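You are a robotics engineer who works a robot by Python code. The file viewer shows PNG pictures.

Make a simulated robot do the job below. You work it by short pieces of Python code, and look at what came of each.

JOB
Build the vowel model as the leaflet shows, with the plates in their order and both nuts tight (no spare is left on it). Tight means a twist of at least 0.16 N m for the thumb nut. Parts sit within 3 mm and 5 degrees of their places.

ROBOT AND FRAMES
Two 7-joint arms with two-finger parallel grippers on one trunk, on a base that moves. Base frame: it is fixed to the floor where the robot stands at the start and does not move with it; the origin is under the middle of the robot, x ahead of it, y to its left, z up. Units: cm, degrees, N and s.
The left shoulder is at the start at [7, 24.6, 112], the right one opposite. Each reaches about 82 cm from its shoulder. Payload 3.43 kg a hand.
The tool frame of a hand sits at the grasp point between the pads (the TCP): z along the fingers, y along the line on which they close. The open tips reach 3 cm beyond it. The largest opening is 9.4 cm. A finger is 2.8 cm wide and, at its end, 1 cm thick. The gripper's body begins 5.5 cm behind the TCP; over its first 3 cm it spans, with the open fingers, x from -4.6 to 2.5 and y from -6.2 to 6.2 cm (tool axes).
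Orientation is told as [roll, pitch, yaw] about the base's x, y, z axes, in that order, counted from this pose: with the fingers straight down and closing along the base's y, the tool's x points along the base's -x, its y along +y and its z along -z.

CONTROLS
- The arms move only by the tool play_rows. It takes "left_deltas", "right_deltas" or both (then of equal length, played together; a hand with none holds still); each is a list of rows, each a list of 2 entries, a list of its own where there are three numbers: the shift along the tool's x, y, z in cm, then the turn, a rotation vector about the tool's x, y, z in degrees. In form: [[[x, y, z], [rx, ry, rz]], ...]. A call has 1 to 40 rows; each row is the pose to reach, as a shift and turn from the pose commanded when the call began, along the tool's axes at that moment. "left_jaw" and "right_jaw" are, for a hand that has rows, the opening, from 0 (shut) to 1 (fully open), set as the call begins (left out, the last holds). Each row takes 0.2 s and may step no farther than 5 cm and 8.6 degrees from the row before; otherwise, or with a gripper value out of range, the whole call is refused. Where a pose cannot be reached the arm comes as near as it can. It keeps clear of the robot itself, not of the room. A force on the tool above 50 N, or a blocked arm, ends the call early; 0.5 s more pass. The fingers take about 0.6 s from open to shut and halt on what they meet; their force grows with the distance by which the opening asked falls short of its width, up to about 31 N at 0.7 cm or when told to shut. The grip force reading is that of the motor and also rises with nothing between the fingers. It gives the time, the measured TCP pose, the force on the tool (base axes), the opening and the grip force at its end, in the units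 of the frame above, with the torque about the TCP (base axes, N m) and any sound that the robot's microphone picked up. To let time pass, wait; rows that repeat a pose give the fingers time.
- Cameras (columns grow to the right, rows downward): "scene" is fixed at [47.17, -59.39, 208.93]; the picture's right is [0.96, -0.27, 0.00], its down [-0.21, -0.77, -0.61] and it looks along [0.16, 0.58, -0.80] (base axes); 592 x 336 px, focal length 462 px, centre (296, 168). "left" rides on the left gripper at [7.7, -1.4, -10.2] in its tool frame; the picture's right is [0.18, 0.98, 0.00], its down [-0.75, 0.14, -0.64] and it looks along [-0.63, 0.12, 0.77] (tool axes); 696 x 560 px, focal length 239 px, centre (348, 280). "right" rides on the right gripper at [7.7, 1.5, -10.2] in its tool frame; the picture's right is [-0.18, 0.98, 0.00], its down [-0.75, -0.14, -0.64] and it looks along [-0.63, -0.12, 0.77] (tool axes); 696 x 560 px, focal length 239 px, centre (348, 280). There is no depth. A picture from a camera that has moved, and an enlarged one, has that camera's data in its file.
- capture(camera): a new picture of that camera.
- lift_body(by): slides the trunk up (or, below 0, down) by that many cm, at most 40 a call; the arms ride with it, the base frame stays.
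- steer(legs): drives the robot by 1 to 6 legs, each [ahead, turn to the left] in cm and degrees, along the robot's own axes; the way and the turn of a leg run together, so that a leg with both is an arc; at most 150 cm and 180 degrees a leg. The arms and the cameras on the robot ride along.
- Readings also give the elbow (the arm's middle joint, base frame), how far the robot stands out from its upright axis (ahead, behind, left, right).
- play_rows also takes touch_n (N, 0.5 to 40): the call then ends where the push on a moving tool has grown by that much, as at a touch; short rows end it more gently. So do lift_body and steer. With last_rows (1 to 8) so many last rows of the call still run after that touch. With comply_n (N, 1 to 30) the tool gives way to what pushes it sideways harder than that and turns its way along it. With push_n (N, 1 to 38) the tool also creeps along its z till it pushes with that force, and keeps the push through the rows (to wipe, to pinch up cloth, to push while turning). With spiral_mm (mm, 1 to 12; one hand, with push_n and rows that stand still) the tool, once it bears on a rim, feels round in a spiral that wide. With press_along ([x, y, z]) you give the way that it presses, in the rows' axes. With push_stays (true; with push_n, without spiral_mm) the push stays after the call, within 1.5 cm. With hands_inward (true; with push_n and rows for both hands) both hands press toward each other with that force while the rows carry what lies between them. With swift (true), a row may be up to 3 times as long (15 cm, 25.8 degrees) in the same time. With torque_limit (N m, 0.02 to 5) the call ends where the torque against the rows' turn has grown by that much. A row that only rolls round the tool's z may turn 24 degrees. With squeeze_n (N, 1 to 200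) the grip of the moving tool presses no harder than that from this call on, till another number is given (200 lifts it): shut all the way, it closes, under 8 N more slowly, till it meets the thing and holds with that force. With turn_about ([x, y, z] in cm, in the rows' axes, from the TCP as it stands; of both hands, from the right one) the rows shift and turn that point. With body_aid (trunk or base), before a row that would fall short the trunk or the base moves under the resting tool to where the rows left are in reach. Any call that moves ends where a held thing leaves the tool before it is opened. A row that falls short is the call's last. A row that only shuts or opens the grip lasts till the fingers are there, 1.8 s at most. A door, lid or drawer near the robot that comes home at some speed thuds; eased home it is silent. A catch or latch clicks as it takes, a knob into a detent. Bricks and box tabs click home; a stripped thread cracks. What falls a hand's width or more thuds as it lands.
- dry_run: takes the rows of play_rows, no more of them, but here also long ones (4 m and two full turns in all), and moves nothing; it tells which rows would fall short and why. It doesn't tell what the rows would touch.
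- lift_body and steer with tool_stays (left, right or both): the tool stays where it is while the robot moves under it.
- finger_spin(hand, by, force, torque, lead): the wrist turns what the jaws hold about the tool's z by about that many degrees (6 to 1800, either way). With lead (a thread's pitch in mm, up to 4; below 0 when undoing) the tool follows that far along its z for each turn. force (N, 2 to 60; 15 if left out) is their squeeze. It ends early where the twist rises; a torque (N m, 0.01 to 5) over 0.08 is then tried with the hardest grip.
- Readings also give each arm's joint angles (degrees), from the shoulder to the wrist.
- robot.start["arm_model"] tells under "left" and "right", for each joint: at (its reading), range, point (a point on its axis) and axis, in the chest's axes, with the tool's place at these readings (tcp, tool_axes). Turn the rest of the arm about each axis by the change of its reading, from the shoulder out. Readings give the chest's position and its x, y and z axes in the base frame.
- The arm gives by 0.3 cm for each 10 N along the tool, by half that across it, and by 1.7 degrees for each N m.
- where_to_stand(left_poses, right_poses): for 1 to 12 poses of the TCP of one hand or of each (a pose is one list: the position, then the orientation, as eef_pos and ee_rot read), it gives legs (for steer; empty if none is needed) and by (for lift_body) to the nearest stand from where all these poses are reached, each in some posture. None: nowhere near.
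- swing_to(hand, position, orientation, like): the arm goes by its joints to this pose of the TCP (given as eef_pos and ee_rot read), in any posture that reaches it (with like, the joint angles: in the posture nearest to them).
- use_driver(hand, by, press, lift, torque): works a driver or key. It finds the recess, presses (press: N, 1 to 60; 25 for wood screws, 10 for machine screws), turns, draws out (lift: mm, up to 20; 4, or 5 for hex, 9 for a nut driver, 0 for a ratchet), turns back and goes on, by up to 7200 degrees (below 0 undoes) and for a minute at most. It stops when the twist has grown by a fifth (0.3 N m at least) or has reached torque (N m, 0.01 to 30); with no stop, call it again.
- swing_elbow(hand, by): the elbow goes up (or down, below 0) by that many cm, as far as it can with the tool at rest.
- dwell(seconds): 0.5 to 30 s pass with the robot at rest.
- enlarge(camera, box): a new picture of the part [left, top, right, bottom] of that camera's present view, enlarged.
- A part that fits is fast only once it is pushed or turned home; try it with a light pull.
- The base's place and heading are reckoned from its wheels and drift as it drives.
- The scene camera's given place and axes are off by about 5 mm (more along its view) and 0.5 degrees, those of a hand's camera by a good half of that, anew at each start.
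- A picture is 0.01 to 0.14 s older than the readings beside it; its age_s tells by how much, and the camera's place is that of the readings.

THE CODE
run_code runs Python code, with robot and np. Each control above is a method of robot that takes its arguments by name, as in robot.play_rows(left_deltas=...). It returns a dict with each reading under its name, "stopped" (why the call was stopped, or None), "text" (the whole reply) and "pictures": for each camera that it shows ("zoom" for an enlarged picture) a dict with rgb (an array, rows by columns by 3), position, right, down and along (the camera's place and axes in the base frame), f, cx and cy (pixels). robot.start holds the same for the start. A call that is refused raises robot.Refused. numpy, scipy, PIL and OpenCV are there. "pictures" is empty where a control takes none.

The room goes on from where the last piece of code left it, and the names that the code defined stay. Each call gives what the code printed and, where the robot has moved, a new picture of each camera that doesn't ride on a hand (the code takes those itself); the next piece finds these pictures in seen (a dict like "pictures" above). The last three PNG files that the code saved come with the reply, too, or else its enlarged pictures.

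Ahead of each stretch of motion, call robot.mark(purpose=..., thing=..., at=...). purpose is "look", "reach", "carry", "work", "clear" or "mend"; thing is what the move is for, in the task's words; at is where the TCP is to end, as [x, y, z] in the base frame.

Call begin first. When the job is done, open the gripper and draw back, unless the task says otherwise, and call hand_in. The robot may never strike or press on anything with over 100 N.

Request:
begin()

```text
The code runs in /workdir/runs/start0.
time_s: 0.0
left_eef_pos: [46.16, 36.1, 112.08]
left_ee_rot: [0.0, 0.0, 0.0]
left_force: [0.1, -0.1, 0.3]
left_torque: [-0.02, -0.02, 0.04]
left_gripper_width: 9.4
left_finger_force: 0.1
left_joint angles: [167.4, -2.9, -20.7, 99.1, 31.5, -83.2, 1.7]
left_elbow: [16.18, 24.31, 139.78]
right_eef_pos: [48.76, -4.04, 119.11]
right_ee_rot: [0.0, 0.0, -0.2]
right_force: [-0.3, -0.1, 0.1]
right_torque: [-0.01, -0.01, 0.0]
right_gripper_width: 9.39
right_finger_force: 0.2
right_joint angles: [143.0, 11.8, 59.1, 74.5, 105.9, 113.3, -168.0]
right_elbow: [25.59, -27.89, 133.94]
trunk travel left (down, up): [-70.0, 14.0]
robot x, y, heading: [-0.16, 0.13, -0.0]
stands out: [54.2, 27.2, 42.4, 35.9]
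chest position: [-0.04, -0.02, 111.98]
chest axes: [[1.0, 0.0, -0.0001], [0.0, 1.0, -0.0001], [0.0001, 0.0001, 1.0]]
at 0 s; pictures: scene
```

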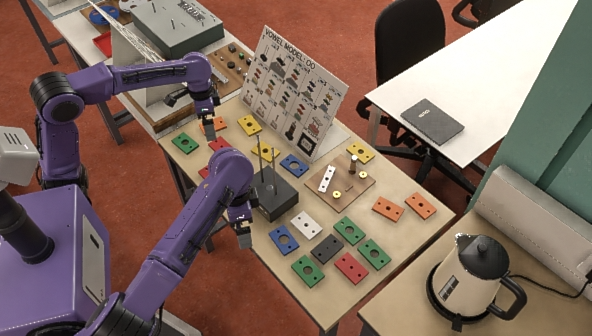

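```python
from PIL import Image
import cv2
print(robot.start.keys())
def save(p,name,scale=1):
    im=Image.fromarray(p['rgb'])
    if scale!=1: im=im.resize((int(im.width*scale),int(im.height*scale)),Image.LANCZOS)
    im.save(name)
r=robot.enlarge(camera='scene',box=[235,15,365,170]); save(r['pictures']['zoom'],'z.png'); print(r['text'])
l=robot.capture(camera='left'); save(l['pictures']['left'],'l.png',1.5)
rr=robot.capture(camera='right'); save(rr['pictures']['right'],'r.png',1.5)
print({k:v for k,v in l['pictures']['left'].items() if k!='rgb'})
print(robot.start['arm_model'])
```

```text
dict_keys(['stopped', 'text', 'time_s', 'left_eef_pos', 'left_ee_rot', 'left_force', 'left_torque', 'left_gripper_width', 'left_finger_force', 'left_joint angles', 'left_elbow', 'right_eef_pos', 'right_ee_rot', 'right_force', 'right_torque', 'right_gripper_width', 'right_finger_force', 'right_joint angles', 'right_elbow', 'trunk travel left (down, up)', 'robot x, y, heading', 'stands out', 'chest position', 'chest axes', 'pictures', 'arm_model'])
2.17 times; it has an f, cx and cy of its own
{'position': array([ 38.46,  34.74, 122.26]), 'right': array([-0.1834,  0.983 , -0.001 ]), 'down': array([0.7529, 0.1411, 0.6428]), 'along': array([ 0.6321,  0.1172, -0.766 ]), 'f': 239.2, 'cx': 348.0, 'cy': 280.0, 'age_s': 0.023}
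{'left': {'at': [167.4, -2.94, -20.72, 99.09, 31.54, -83.23, 1.65], 'range': [[-66.0, 170.0], [-23.0, 147.0], [-147.0, 147.0], [2.0, 144.0], [-164.0, 164.0], [-164.0, 164.0], [-172.0, 172.0]], 'point': [[6.99, 17.7, 0.01], [6.99, 24.62, 0.01], [8.88, 24.17, 8.48], [16.01, 24.18, 27.68], [26.4, 28.01, 26.83], [46.2, 36.13, 19.14], [46.21, 36.13, 13.64]], 'axis': [[0.0, -1.0, -0.0001], [-0.9759, 0.0, 0.218], [-0.2178, 0.0514, -0.9746], [-0.3347, 0.9341, 0.124], [-0.8709, -0.357, 0.3379], [-0.0255, -0.8657, 0.5], [-0.0007, -0.0002, 1.0]], 'slides': [False, False, False, False, False, False, False], 'tcp': [46.22, 36.14, 0.14], 'tool_axes': [[-1.0, 0.0002, -0.0007], [0.0002, 1.0, 0.0002], [0.0007, 0.0002, -1.0]]}, 'right': {'at': [143.02, 11.82, 59.13, 74.51, 105.89, 113.27, -168.03], 'range': [[-66.0, 170.0], [-23.0, 147.0], [-147.0, 147.0], [2.0, 144.0], [-164.0, 164.0], [-164.0, 164.0], [-172.0, 172.0]], 'point': [[6.99, -17.72, 0.01], [6.99, -24.64, 0.01], [12.1, -26.42, 6.8], [25.56, -28.08, 22.15], [33.83, -21.25, 25.02], [48.71, -4.08, 26.09], [48.71, -4.07, 20.59]], 'axis': [[0.0, -1.0, -0.0001], [0.799, 0.0, -0.6014], [0.5886, -0.2048, 0.782], [-0.6226, 0.5022, 0.6002], [0.6541, 0.7549, 0.0468], [-0.1782, 0.8479, -0.4993], [0.0, 0.0011, -1.0]], 'slides': [False, False, False, False, False, False, False], 'tcp': [48.71, -4.06, 7.09], 'tool_axes': [[-1.0, 0.0017, 0.0], [0.0017, 1.0, 0.0011], [0.0, 0.0011, -1.0]]}}
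at 0 s; pictures: z.png, l.png, r.png
```

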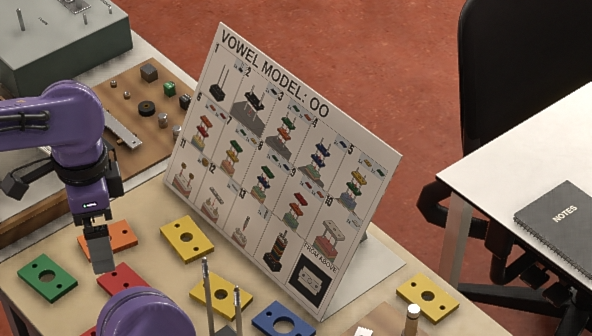

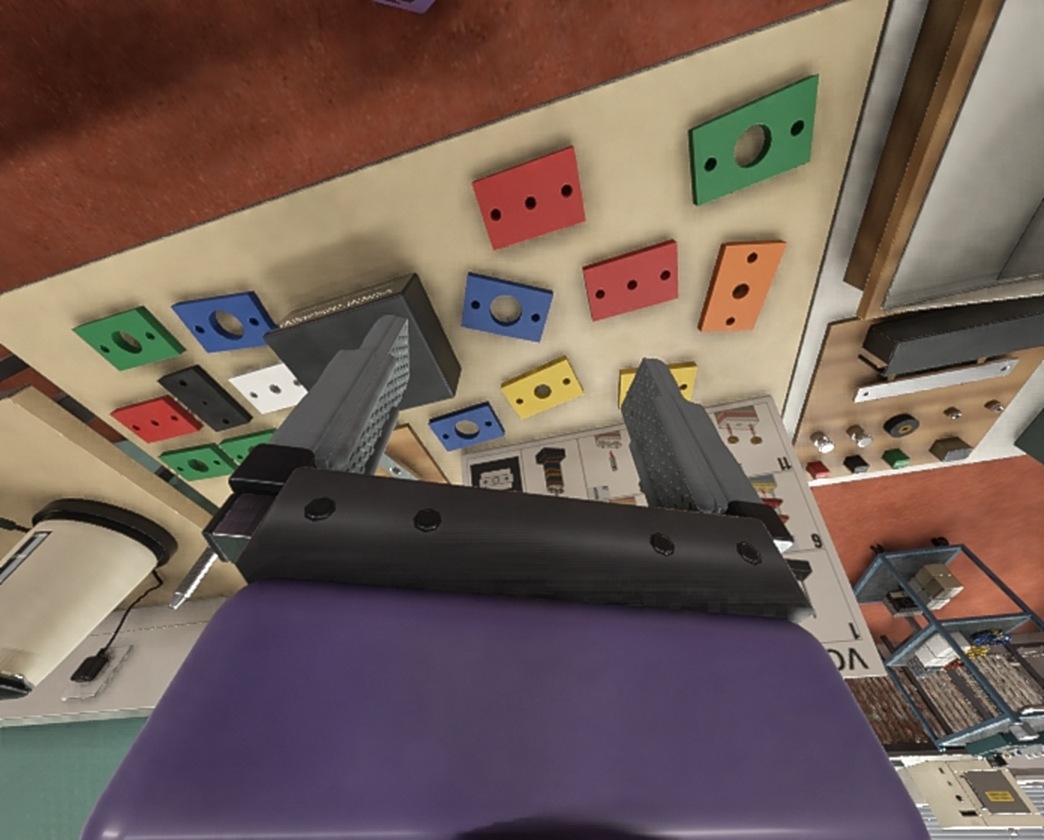

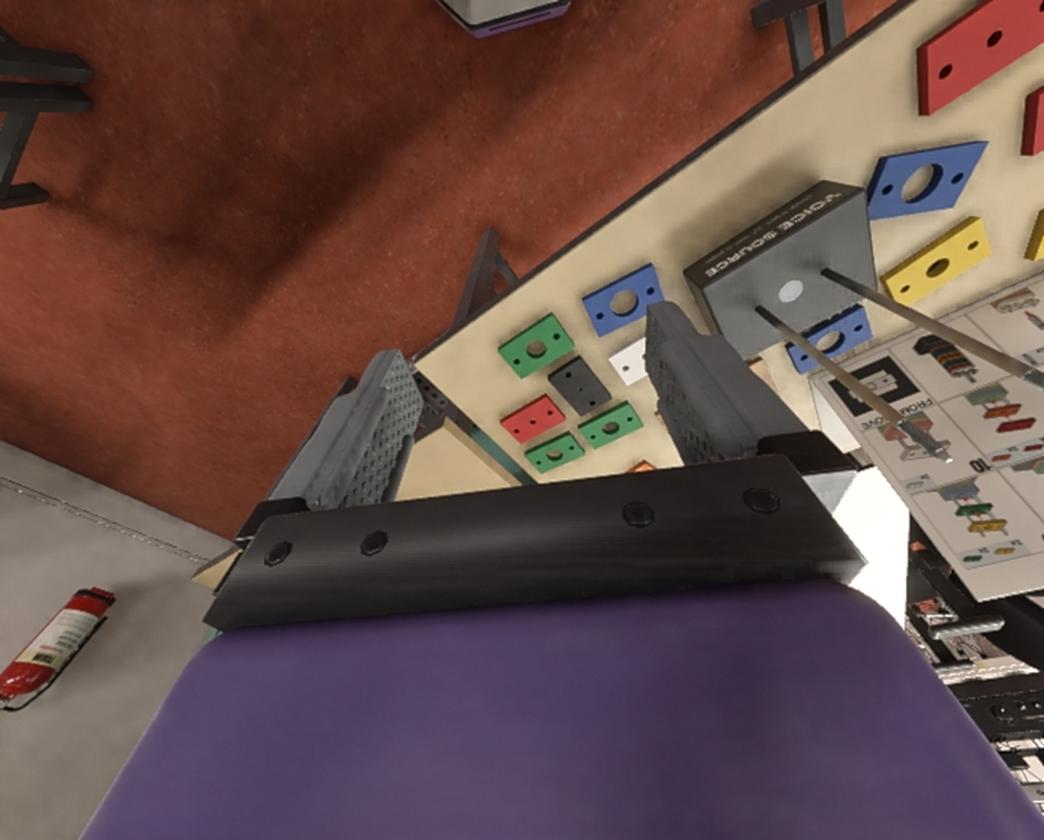

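```python
def zoom(cam,box,name=None,scale=1):
    r=robot.enlarge(camera=cam,box=box); p=r['pictures']['zoom']
    if name: save(p,name,scale)
    return p
z1=zoom('scene',[238,30,318,90],'z1.png',2); print({k:v for k,v in z1.items() if k!='rgb'}, z1['rgb'].shape)
z2=zoom('scene',[275,55,355,115],'z2.png',2)
z3=zoom('scene',[238,80,338,165],'z3.png',2)
```

```text
{'position': array([ 47.17, -59.39, 208.93]), 'right': array([ 0.9634, -0.268 ,  0.    ]), 'down': array([-0.2133, -0.7668, -0.6054]), 'along': array([ 0.1623,  0.5833, -0.7959]), 'f': 2584.8, 'cx': 396.8, 'cy': 772.8, 'age_s': 0.037} (336, 592, 3)
at 0 s; pictures: z1.png, z2.png, z3.png
```

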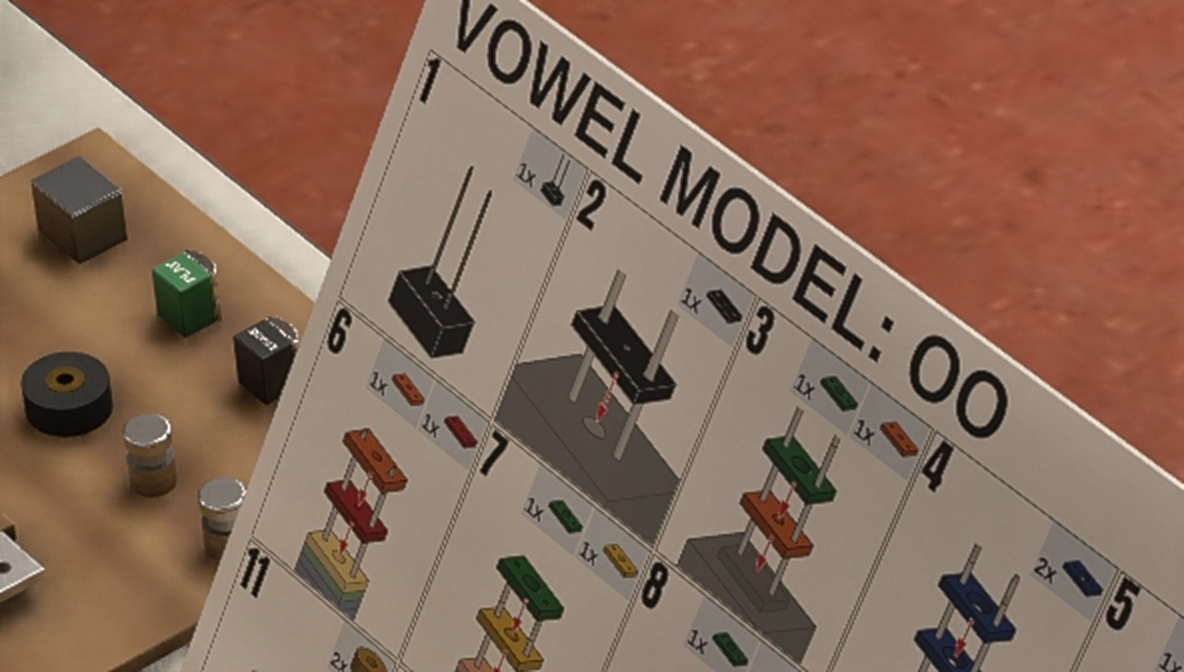

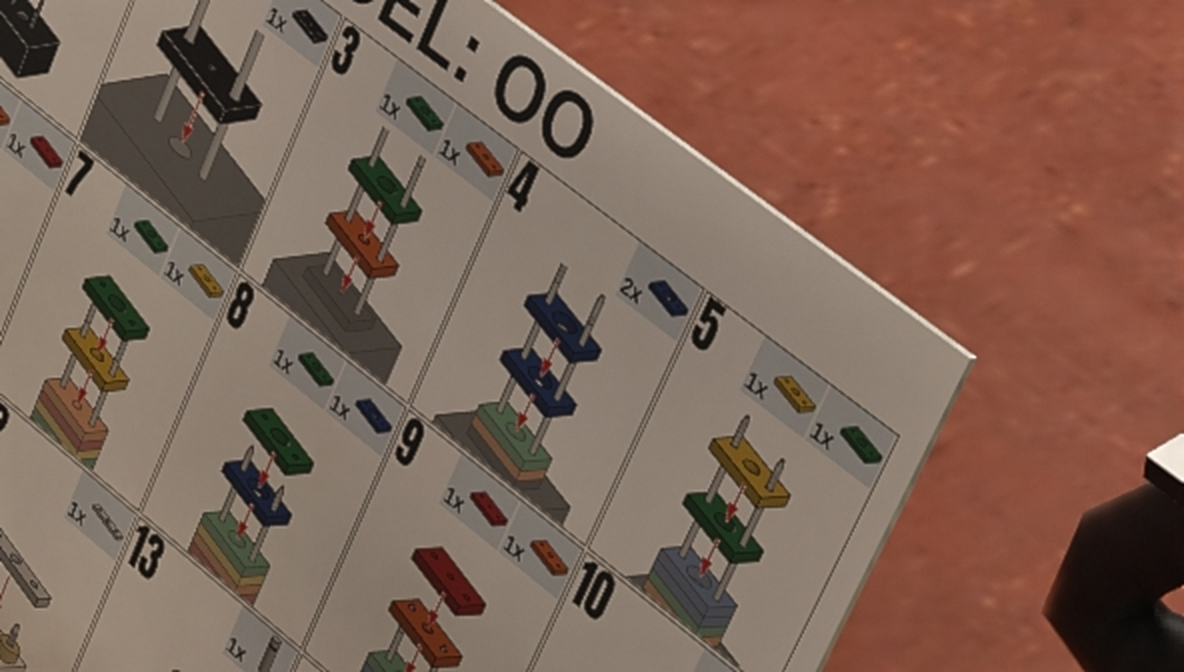

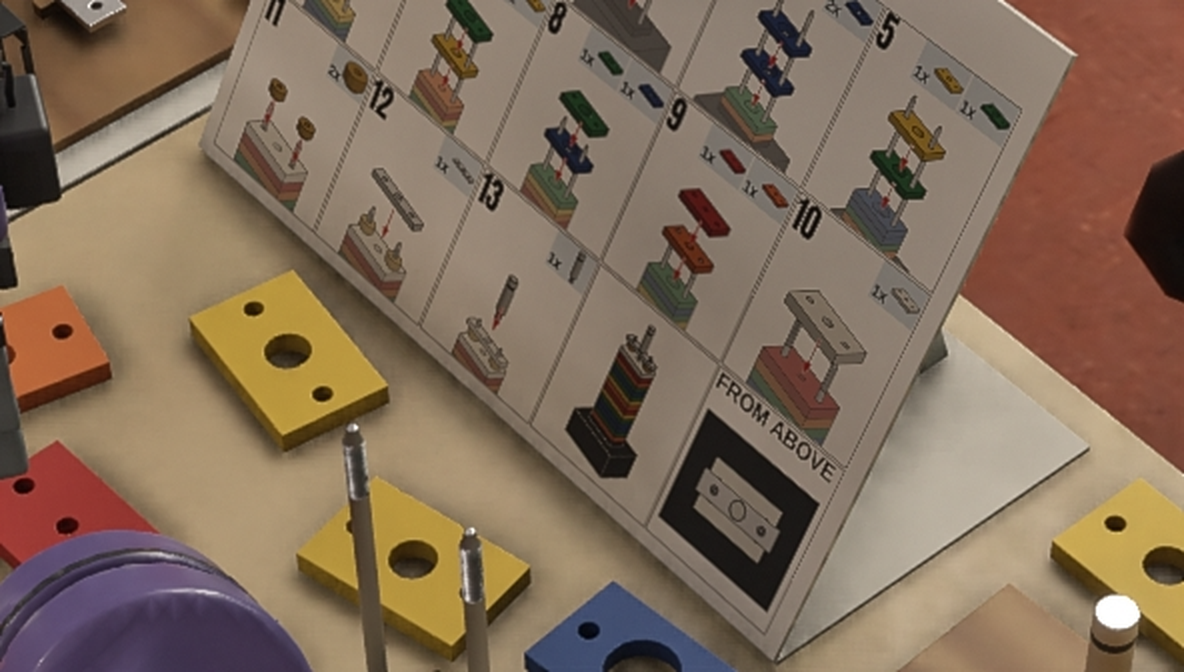

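```python
def mosaic(cam,box,W,H,f0,cx0,cy0,k=6,n=1):
    x0,y0,x1,y1=box
    out=np.zeros((int((y1-y0)*k),int((x1-x0)*k),3),np.float32); wt=np.zeros(out.shape[:2],np.float32)
    bw,bh=W/k,H/k
    xs=np.linspace(x0,max(x0,x1-bw),max(1,int(np.ceil((x1-x0-bw)/(bw*0.9)))+1))
    ys=np.linspace(y0,max(y0,y1-bh),max(1,int(np.ceil((y1-y0-bh)/(bh*0.9)))+1))
    for y in ys:
        for x in xs:
          for _ in range(n):
            p=zoom(cam,[float(x),float(y),float(x+bw),float(y+bh)])
            s=p['f']/f0
            # zoom px u -> orig px = (u-cx)/s+cx0 -> mosaic = (orig-x0)*k  (continuous coords, pixel centres at +0.5)
            a=k/s
            M=np.array([[a,0,(cx0-x0)*k-a*p['cx']+0.5*a-0.5],[0,a,(cy0-y0)*k-a*p['cy']+0.5*a-0.5]])
            im=cv2.warpAffine(p['rgb'].astype(np.float32),M,out.shape[1::-1],flags=cv2.INTER_LINEAR)
            w=cv2.warpAffine(np.ones(p['rgb'].shape[:2],np.float32),M,out.shape[1::-1],flags=cv2.INTER_LINEAR)
            out+=im; wt+=w
    out=(out/np.maximum(wt,1e-3)[...,None]).clip(0,255).astype(np.uint8)
    q=dict(p); q['rgb']=out; q['f']=f0*k; q['cx']=(cx0-x0)*k; q['cy']=(cy0-y0)*k
    return q
sc=robot.start['pictures']['scene']; print({k:v for k,v in sc.items() if k!='rgb'})
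def smos(box,n=1,k=6): return mosaic('scene',box,592,336,sc['f'],sc['cx'],sc['cy'],k,n)
m=smos([232,18,356,168],n=2)
src=np.array([[266.2,25],[349.8,87],[311.8,162],[240.5,98.5]]); src=(src-[232,18])*6
Hh=cv2.getPerspectiveTransform(src.astype(np.float32),np.float32([[20,20],[1780,20],[1780,1380],[20,1380]]))
lf=cv2.warpPerspective(m['rgb'],Hh,(1800,1400),flags=cv2.INTER_CUBIC)
lf=(np.clip(lf/170.,0,1)**0.8*255).astype(np.uint8)
Image.fromarray(lf).save('leaf.png')
```

```text
{'position': array([ 47.17, -59.39, 208.93]), 'right': array([ 0.9634, -0.268 ,  0.    ]), 'down': array([-0.2133, -0.7668, -0.6054]), 'along': array([ 0.1623,  0.5833, -0.7959]), 'f': 461.6, 'cx': 296.0, 'cy': 168.0, 'age_s': 0.037}
at 0 s; pictures: leaf.png
```

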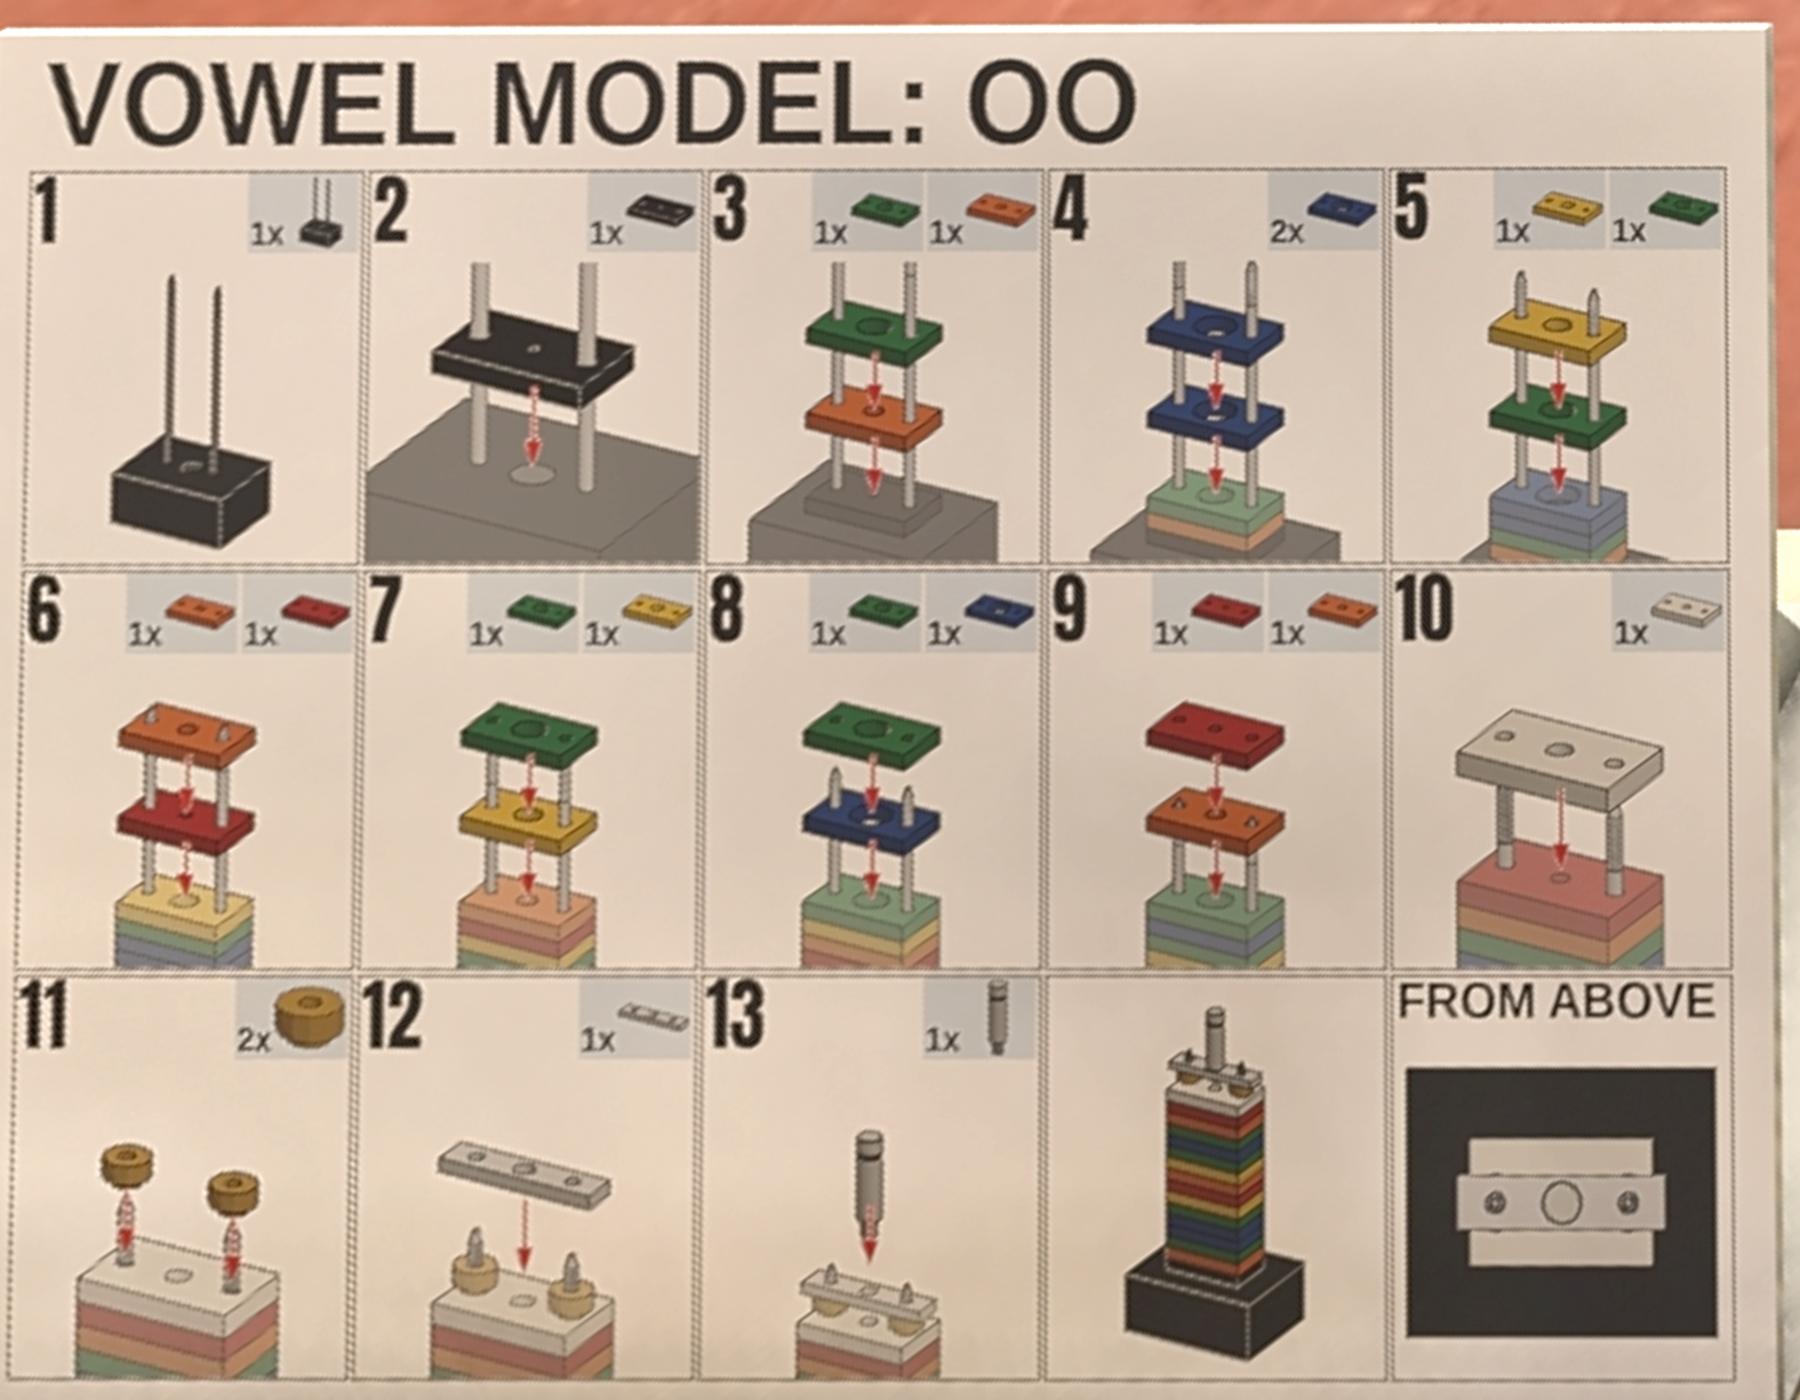

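```python
mA=smos([150,95,320,240],n=1); save(mA,'a.png',1.4)
mB=smos([255,130,450,300],n=1); save(mB,'b.png',1.4)
mC=smos([295,140,385,220],n=2); save(mC,'c.png',2.5)
```

```text
at 0 s; pictures: a.png, b.png, c.png
```

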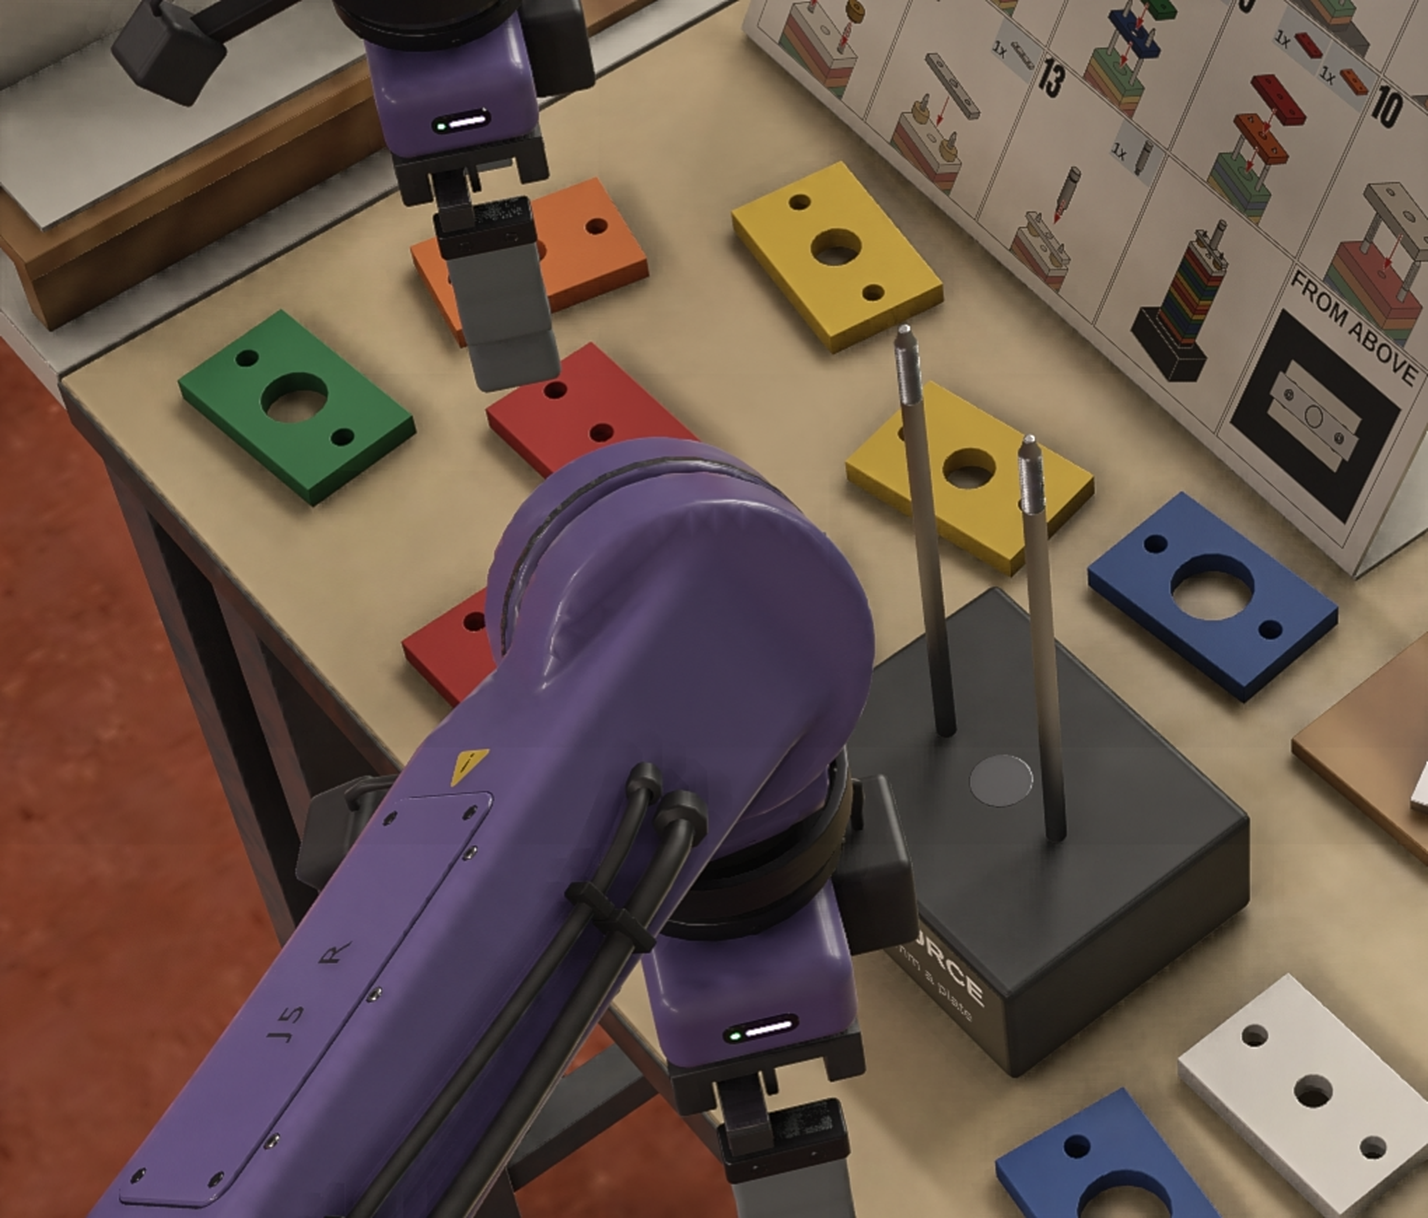

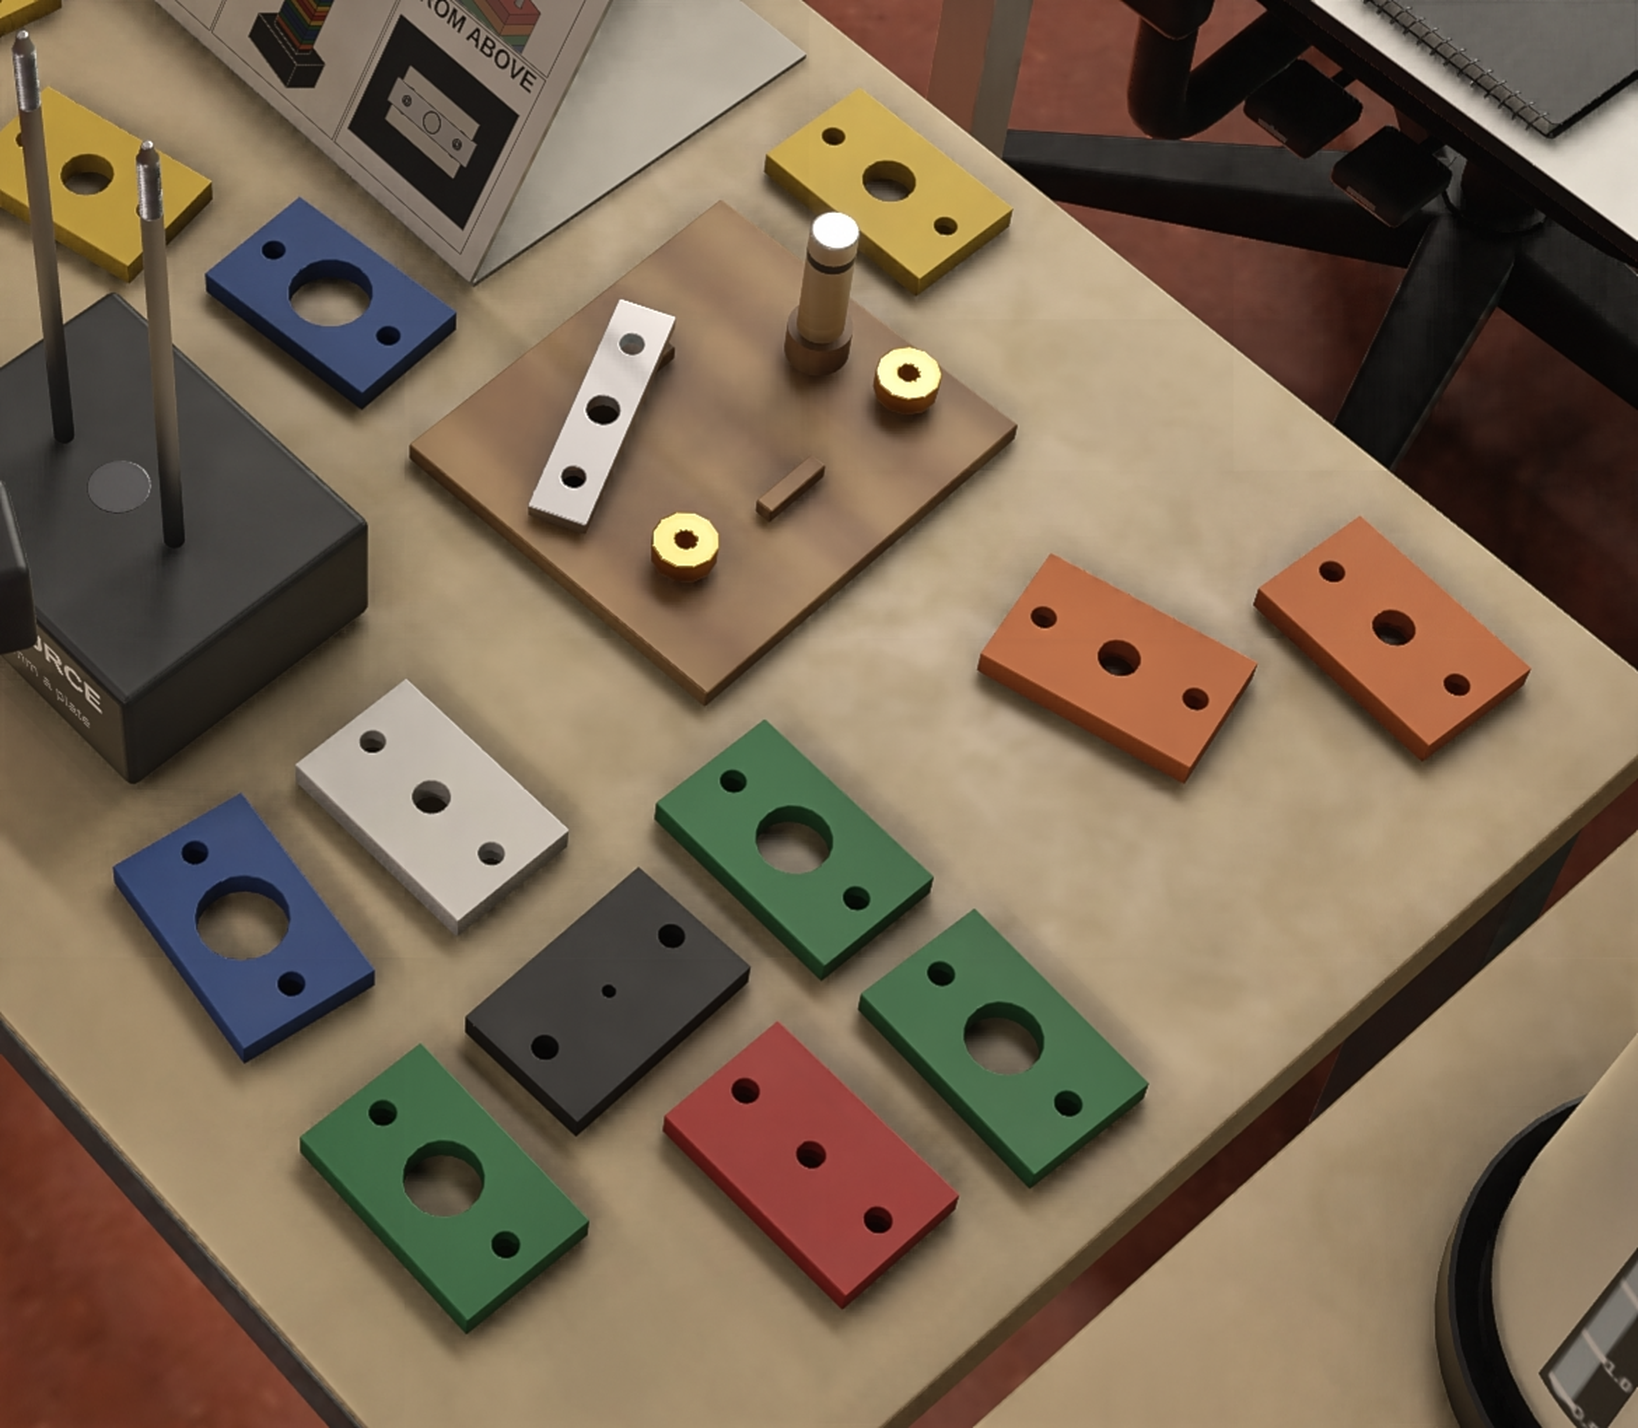

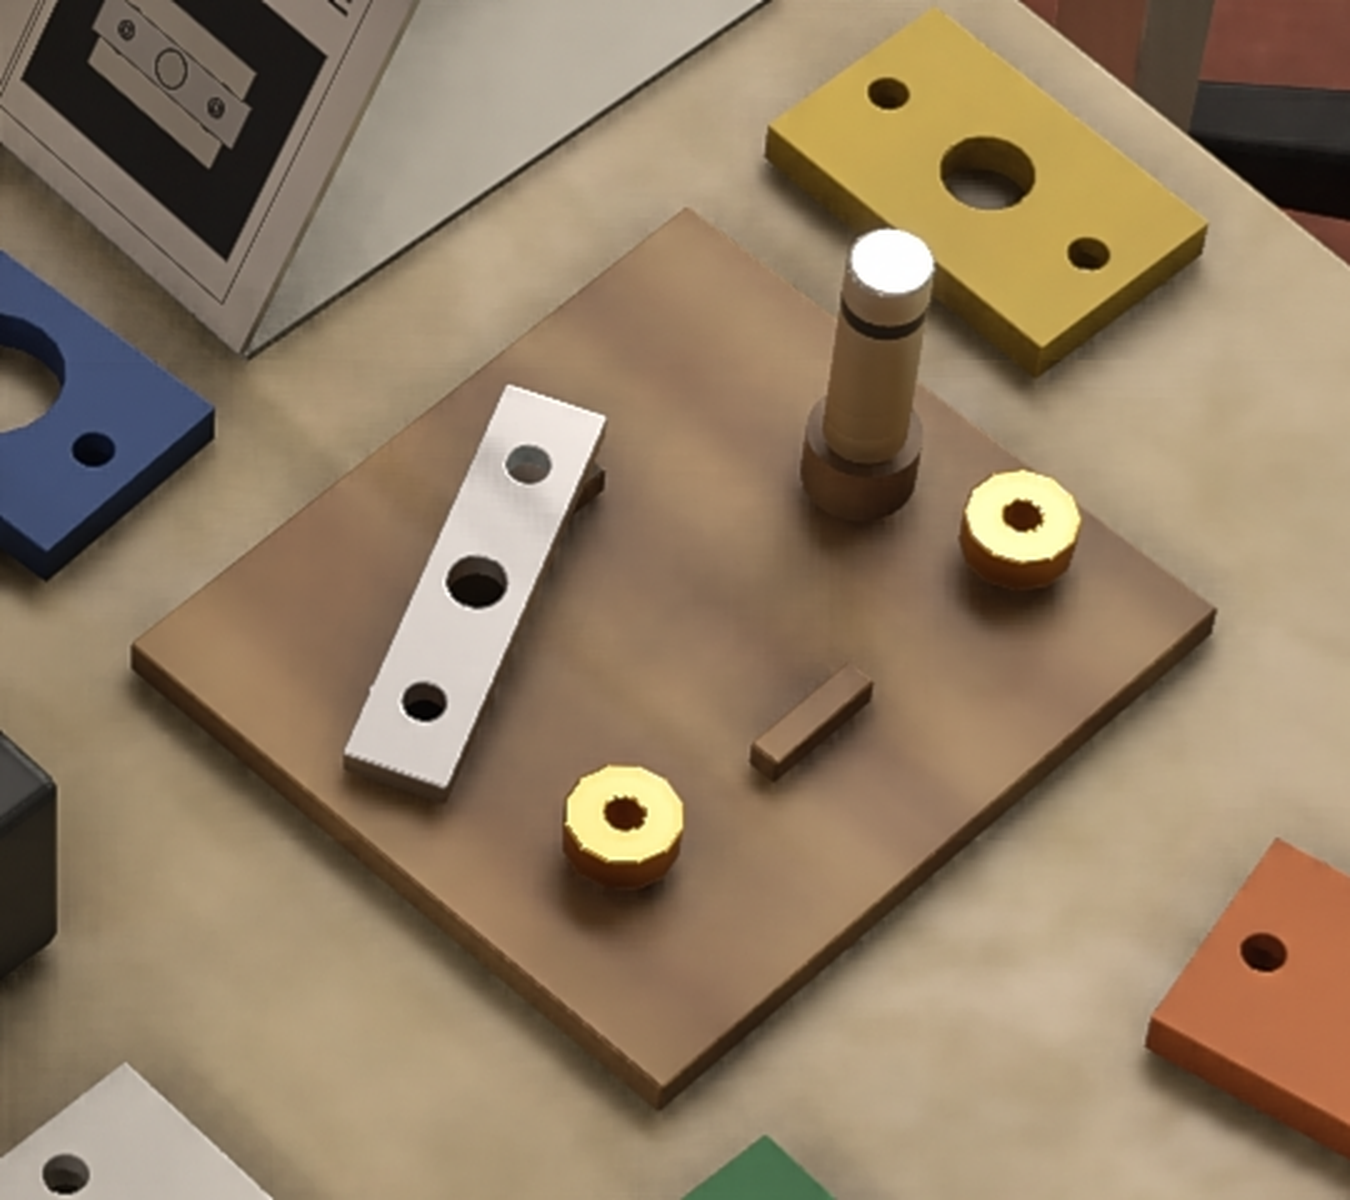

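```python
L0=robot.capture(camera='left')['pictures']['left']; R0=robot.capture(camera='right')['pictures']['right']
fL,fR=L0['f'],R0['f']
def hmos(cam,box,k=4,n=1): return mosaic(cam,box,696,560,fL if cam=='left' else fR,348.,280.,k,n)
mL=hmos('left',[30,30,580,340],k=3); save(mL,'a.png',1)
mR=hmos('right',[310,0,696,340],k=4); save(mR,'b.png',1)
print({k:v for k,v in R0.items() if k!='rgb'})
```

```text
{'position': array([ 40.96,  -2.64, 129.21]), 'right': array([0.1852, 0.9827, 0.0016]), 'down': array([ 0.7531, -0.143 ,  0.642 ]), 'along': array([ 0.6312, -0.1177, -0.7666]), 'f': 239.2, 'cx': 348.0, 'cy': 280.0, 'age_s': 0.041}
at 0 s; pictures: a.png, b.png
```

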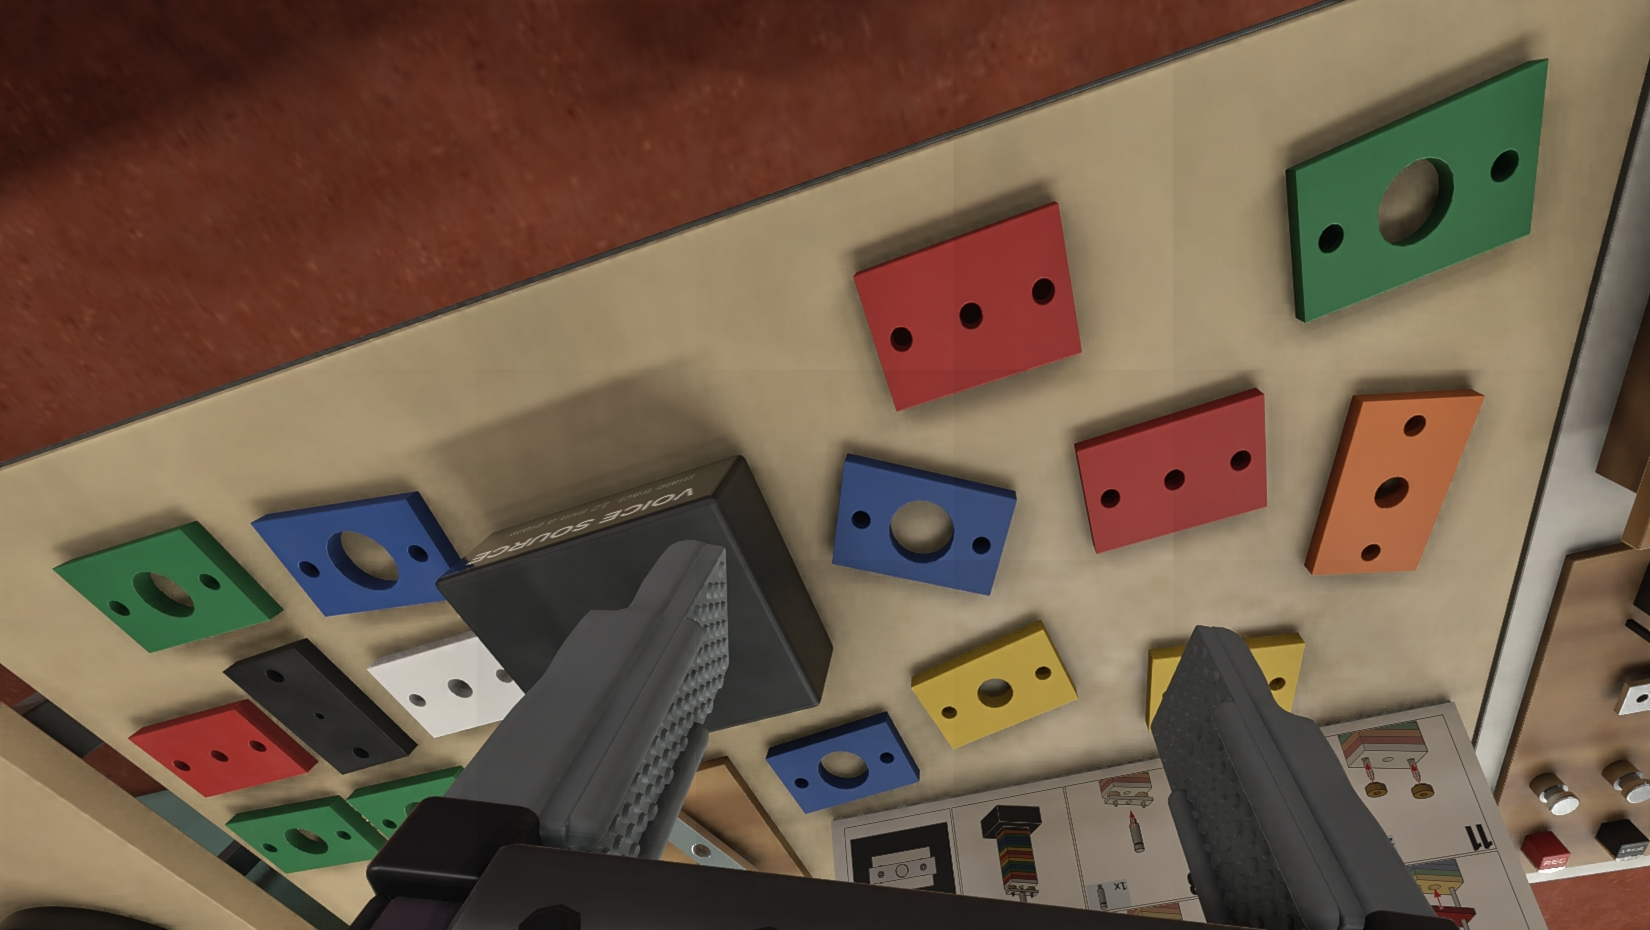

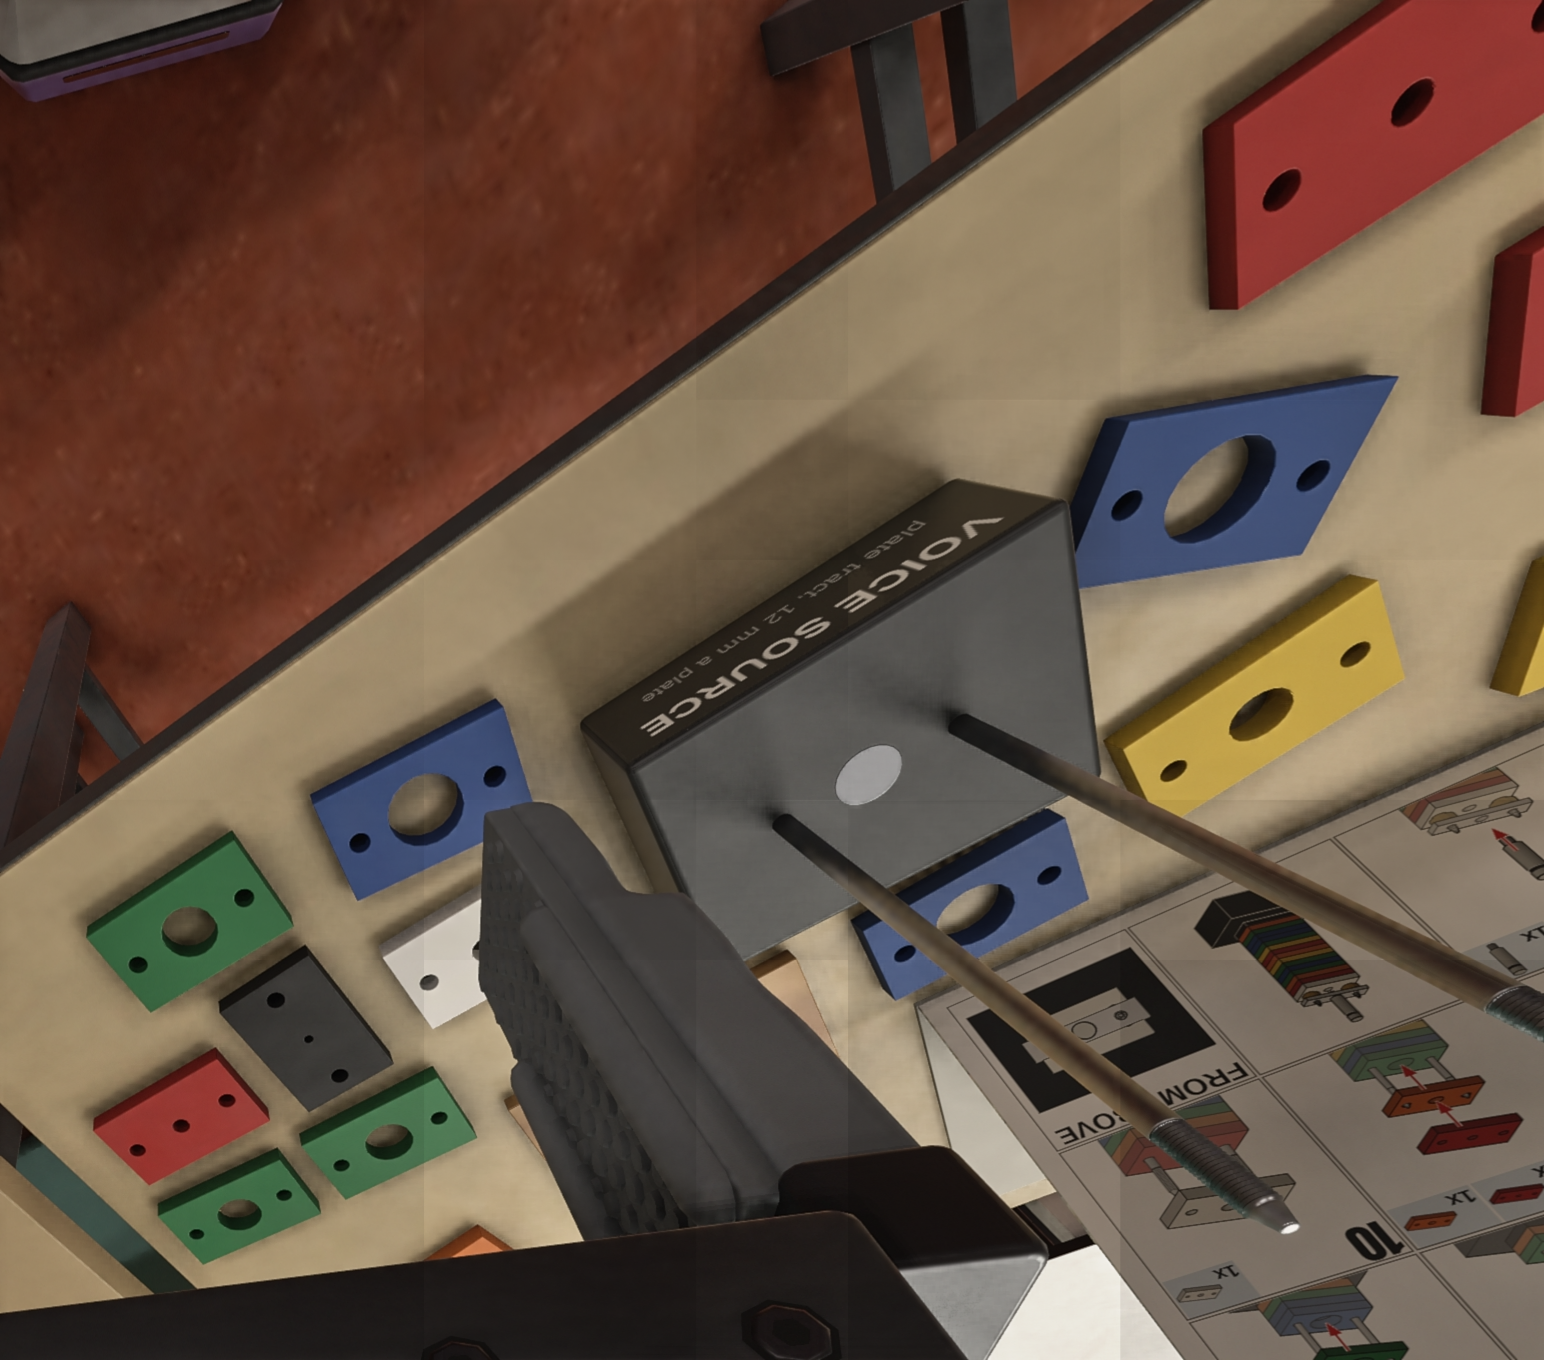

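```python
from scipy.spatial.transform import Rotation as Rot
from scipy.optimize import least_squares
from scipy.ndimage import map_coordinates, gaussian_filter
np.set_printoptions(precision=3,suppress=True,linewidth=160)
def camR(p):
    R=np.stack([p['right'],p['down'],p['along']],1).astype(float)
    u,s,vt=np.linalg.svd(R); return u@vt
def proj(p,X):
    c=(np.asarray(X,float)-p['position'])@camR(p)
    return np.stack([p['f']*c[...,0]/c[...,2]+p['cx'],p['f']*c[...,1]/c[...,2]+p['cy']],-1)
def ray(p,uv):
    uv=np.asarray(uv,float)
    d=np.stack([(uv[...,0]-p['cx'])/p['f'],(uv[...,1]-p['cy'])/p['f'],np.ones(uv.shape[:-1])],-1)@camR(p).T
    return d/np.linalg.norm(d,axis=-1,keepdims=True)
def onz(p,uv,z):
    d=ray(p,uv); t=(z-p['position'][2])/d[...,2]; return p['position']+d*t[...,None]
def tri(obs):
    A=np.zeros((3,3));b=np.zeros(3)
    for p,uv in obs:
        d=ray(p,uv);M=np.eye(3)-np.outer(d,d);A+=M;b+=M@p['position']
    X=np.linalg.solve(A,b)
    return X,[np.linalg.norm(np.cross(X-p['position'],ray(p,uv))) for p,uv in obs]
A_=lambda u,v:(mA,np.array([u,v])/1.4); B_=lambda u,v:(mB,np.array([u,v])/1.4)
L_=lambda u,v:(mL,np.array([u,v],float)); R_=lambda u,v:(mR,np.array([u,v],float))
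obs={
'G1a':[A_(247,358),L_(1504,165)],'G1b':[A_(342,437),L_(1331,238)],
'O1a':[L_(1414,425)],'O1b':[A_(596,226),L_(1370,552)],
'Y1a':[A_(799,202),L_(1277,684)],'Y1b':[A_(873,292)],
'R1a':[A_(556,389),L_(1241,460)],'R1b':[L_(1110,498)],
'R2a':[A_(475,622),L_(1043,291)],'R2b':[L_(901,339),R_(1282,190)],
'B1a':[L_(981,545),R_(1313,475)],'B1b':[L_(861,520),R_(1127,504)],
'Y2a':[L_(1043,673),R_(1355,654)],'Y2b':[L_(949,712),R_(1173,770)],
'B2a':[A_(1155,544),L_(887,758),R_(1049,875)],'B2b':[A_(1270,629),L_(801,783),R_(905,953)],
'Wa':[B_(372,741)],'Wb':[B_(491,853),L_(417,700),R_(429,982)],
'B3a':[B_(195,852),L_(418,553),R_(494,776)],'B3b':[B_(291,984),L_(309,569),R_(360,842)],
'Ka':[B_(545,1047),L_(275,676),R_(276,1000)],'Kb':[B_(671,935),L_(361,752),R_(339,1075)],
'G2a':[B_(383,1112),L_(209,582),R_(244,897)],'G2b':[B_(505,1244),L_(119,608),R_(138,964)],
'G3a':[B_(733,781),R_(439,1117)],'G3b':[B_(856,898),R_(342,1165)],
'G4a':[B_(940,973),L_(344,835),R_(284,1195)],'G4b':[B_(1068,1103),L_(270,848),R_(197,1234)],
'R3a':[B_(745,1090),L_(258,746),R_(227,1100)],'R3b':[B_(878,1219),L_(181,766),R_(138,1150)],
'O2a':[B_(1043,617)],'O2b':[B_(1195,698)],'O3a':[B_(1331,571)],'O3b':[B_(1457,684)],
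'Y3a':[B_(833,136)],'Y3b':[B_(945,226)],
}
oth={'tipR':[A_(1029,438),R_(1290,1227)],'disc':[A_(1001,780),R_(868,775)]}
for k,o in {**obs,**oth}.items():
    if len(o)>1: X,e=tri(o); print(k,X,np.array(e))
```

```text
G1a [35.331 57.94  82.542] [0.631 0.631]
G1b [38.874 51.939 82.893] [0.466 0.466]
O1b [51.914 62.243 81.961] [0.166 0.166]
Y1a [60.825 60.131 83.379] [0.328 0.328]
R1a [48.39  52.291 82.719] [0.138 0.138]
R2a [42.936 39.632 84.167] [0.348 0.348]
R2b [44.865 33.572 86.754] [0.304 0.304]
B1a [53.52  38.944 86.816] [0.228 0.228]
B1b [53.324 32.677 86.713] [0.276 0.276]
Y2a [60.688 44.187 86.842] [0.161 0.161]
Y2b [64.649 39.273 86.708] [0.15 0.15]
B2a [70.191 36.138 85.377] [0.751 0.199 0.854]
B2b [73.537 30.594 85.41 ] [0.659 0.228 0.794]
Wb [70.728  6.538 85.472] [0.339 0.287 0.535]
B3a [60.216  9.453 85.497] [0.493 0.277 0.672]
B3b [62.256  3.32  85.513] [0.402 0.303 0.612]
Ka [70.332 -1.489 85.506] [0.248 0.285 0.458]
Kb [76.041  1.548 85.453] [0.221 0.255 0.401]
G2a [64.068 -2.415 85.565] [0.33  0.302 0.554]
G2b [66.787 -8.269 85.579] [0.237 0.278 0.463]
G3a [80.769  7.558 84.352] [0.189 0.189]
G3b [83.36   1.517 84.696] [0.149 0.149]
G4a [84.888 -2.448 85.505] [0.184 0.231 0.274]
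G4b [87.38  -8.408 85.546] [0.148 0.236 0.228]
R3a [76.63  -4.958 85.515] [0.156 0.262 0.353]
R3b [ 79.421 -10.781  85.606] [0.104 0.254 0.308]
tipR [ 62.224  20.033 113.3  ] [0.712 0.712]
disc [61.537 24.631 87.728] [0.478 0.478]
at 0 s; pictures: none, as the robot has not moved
```

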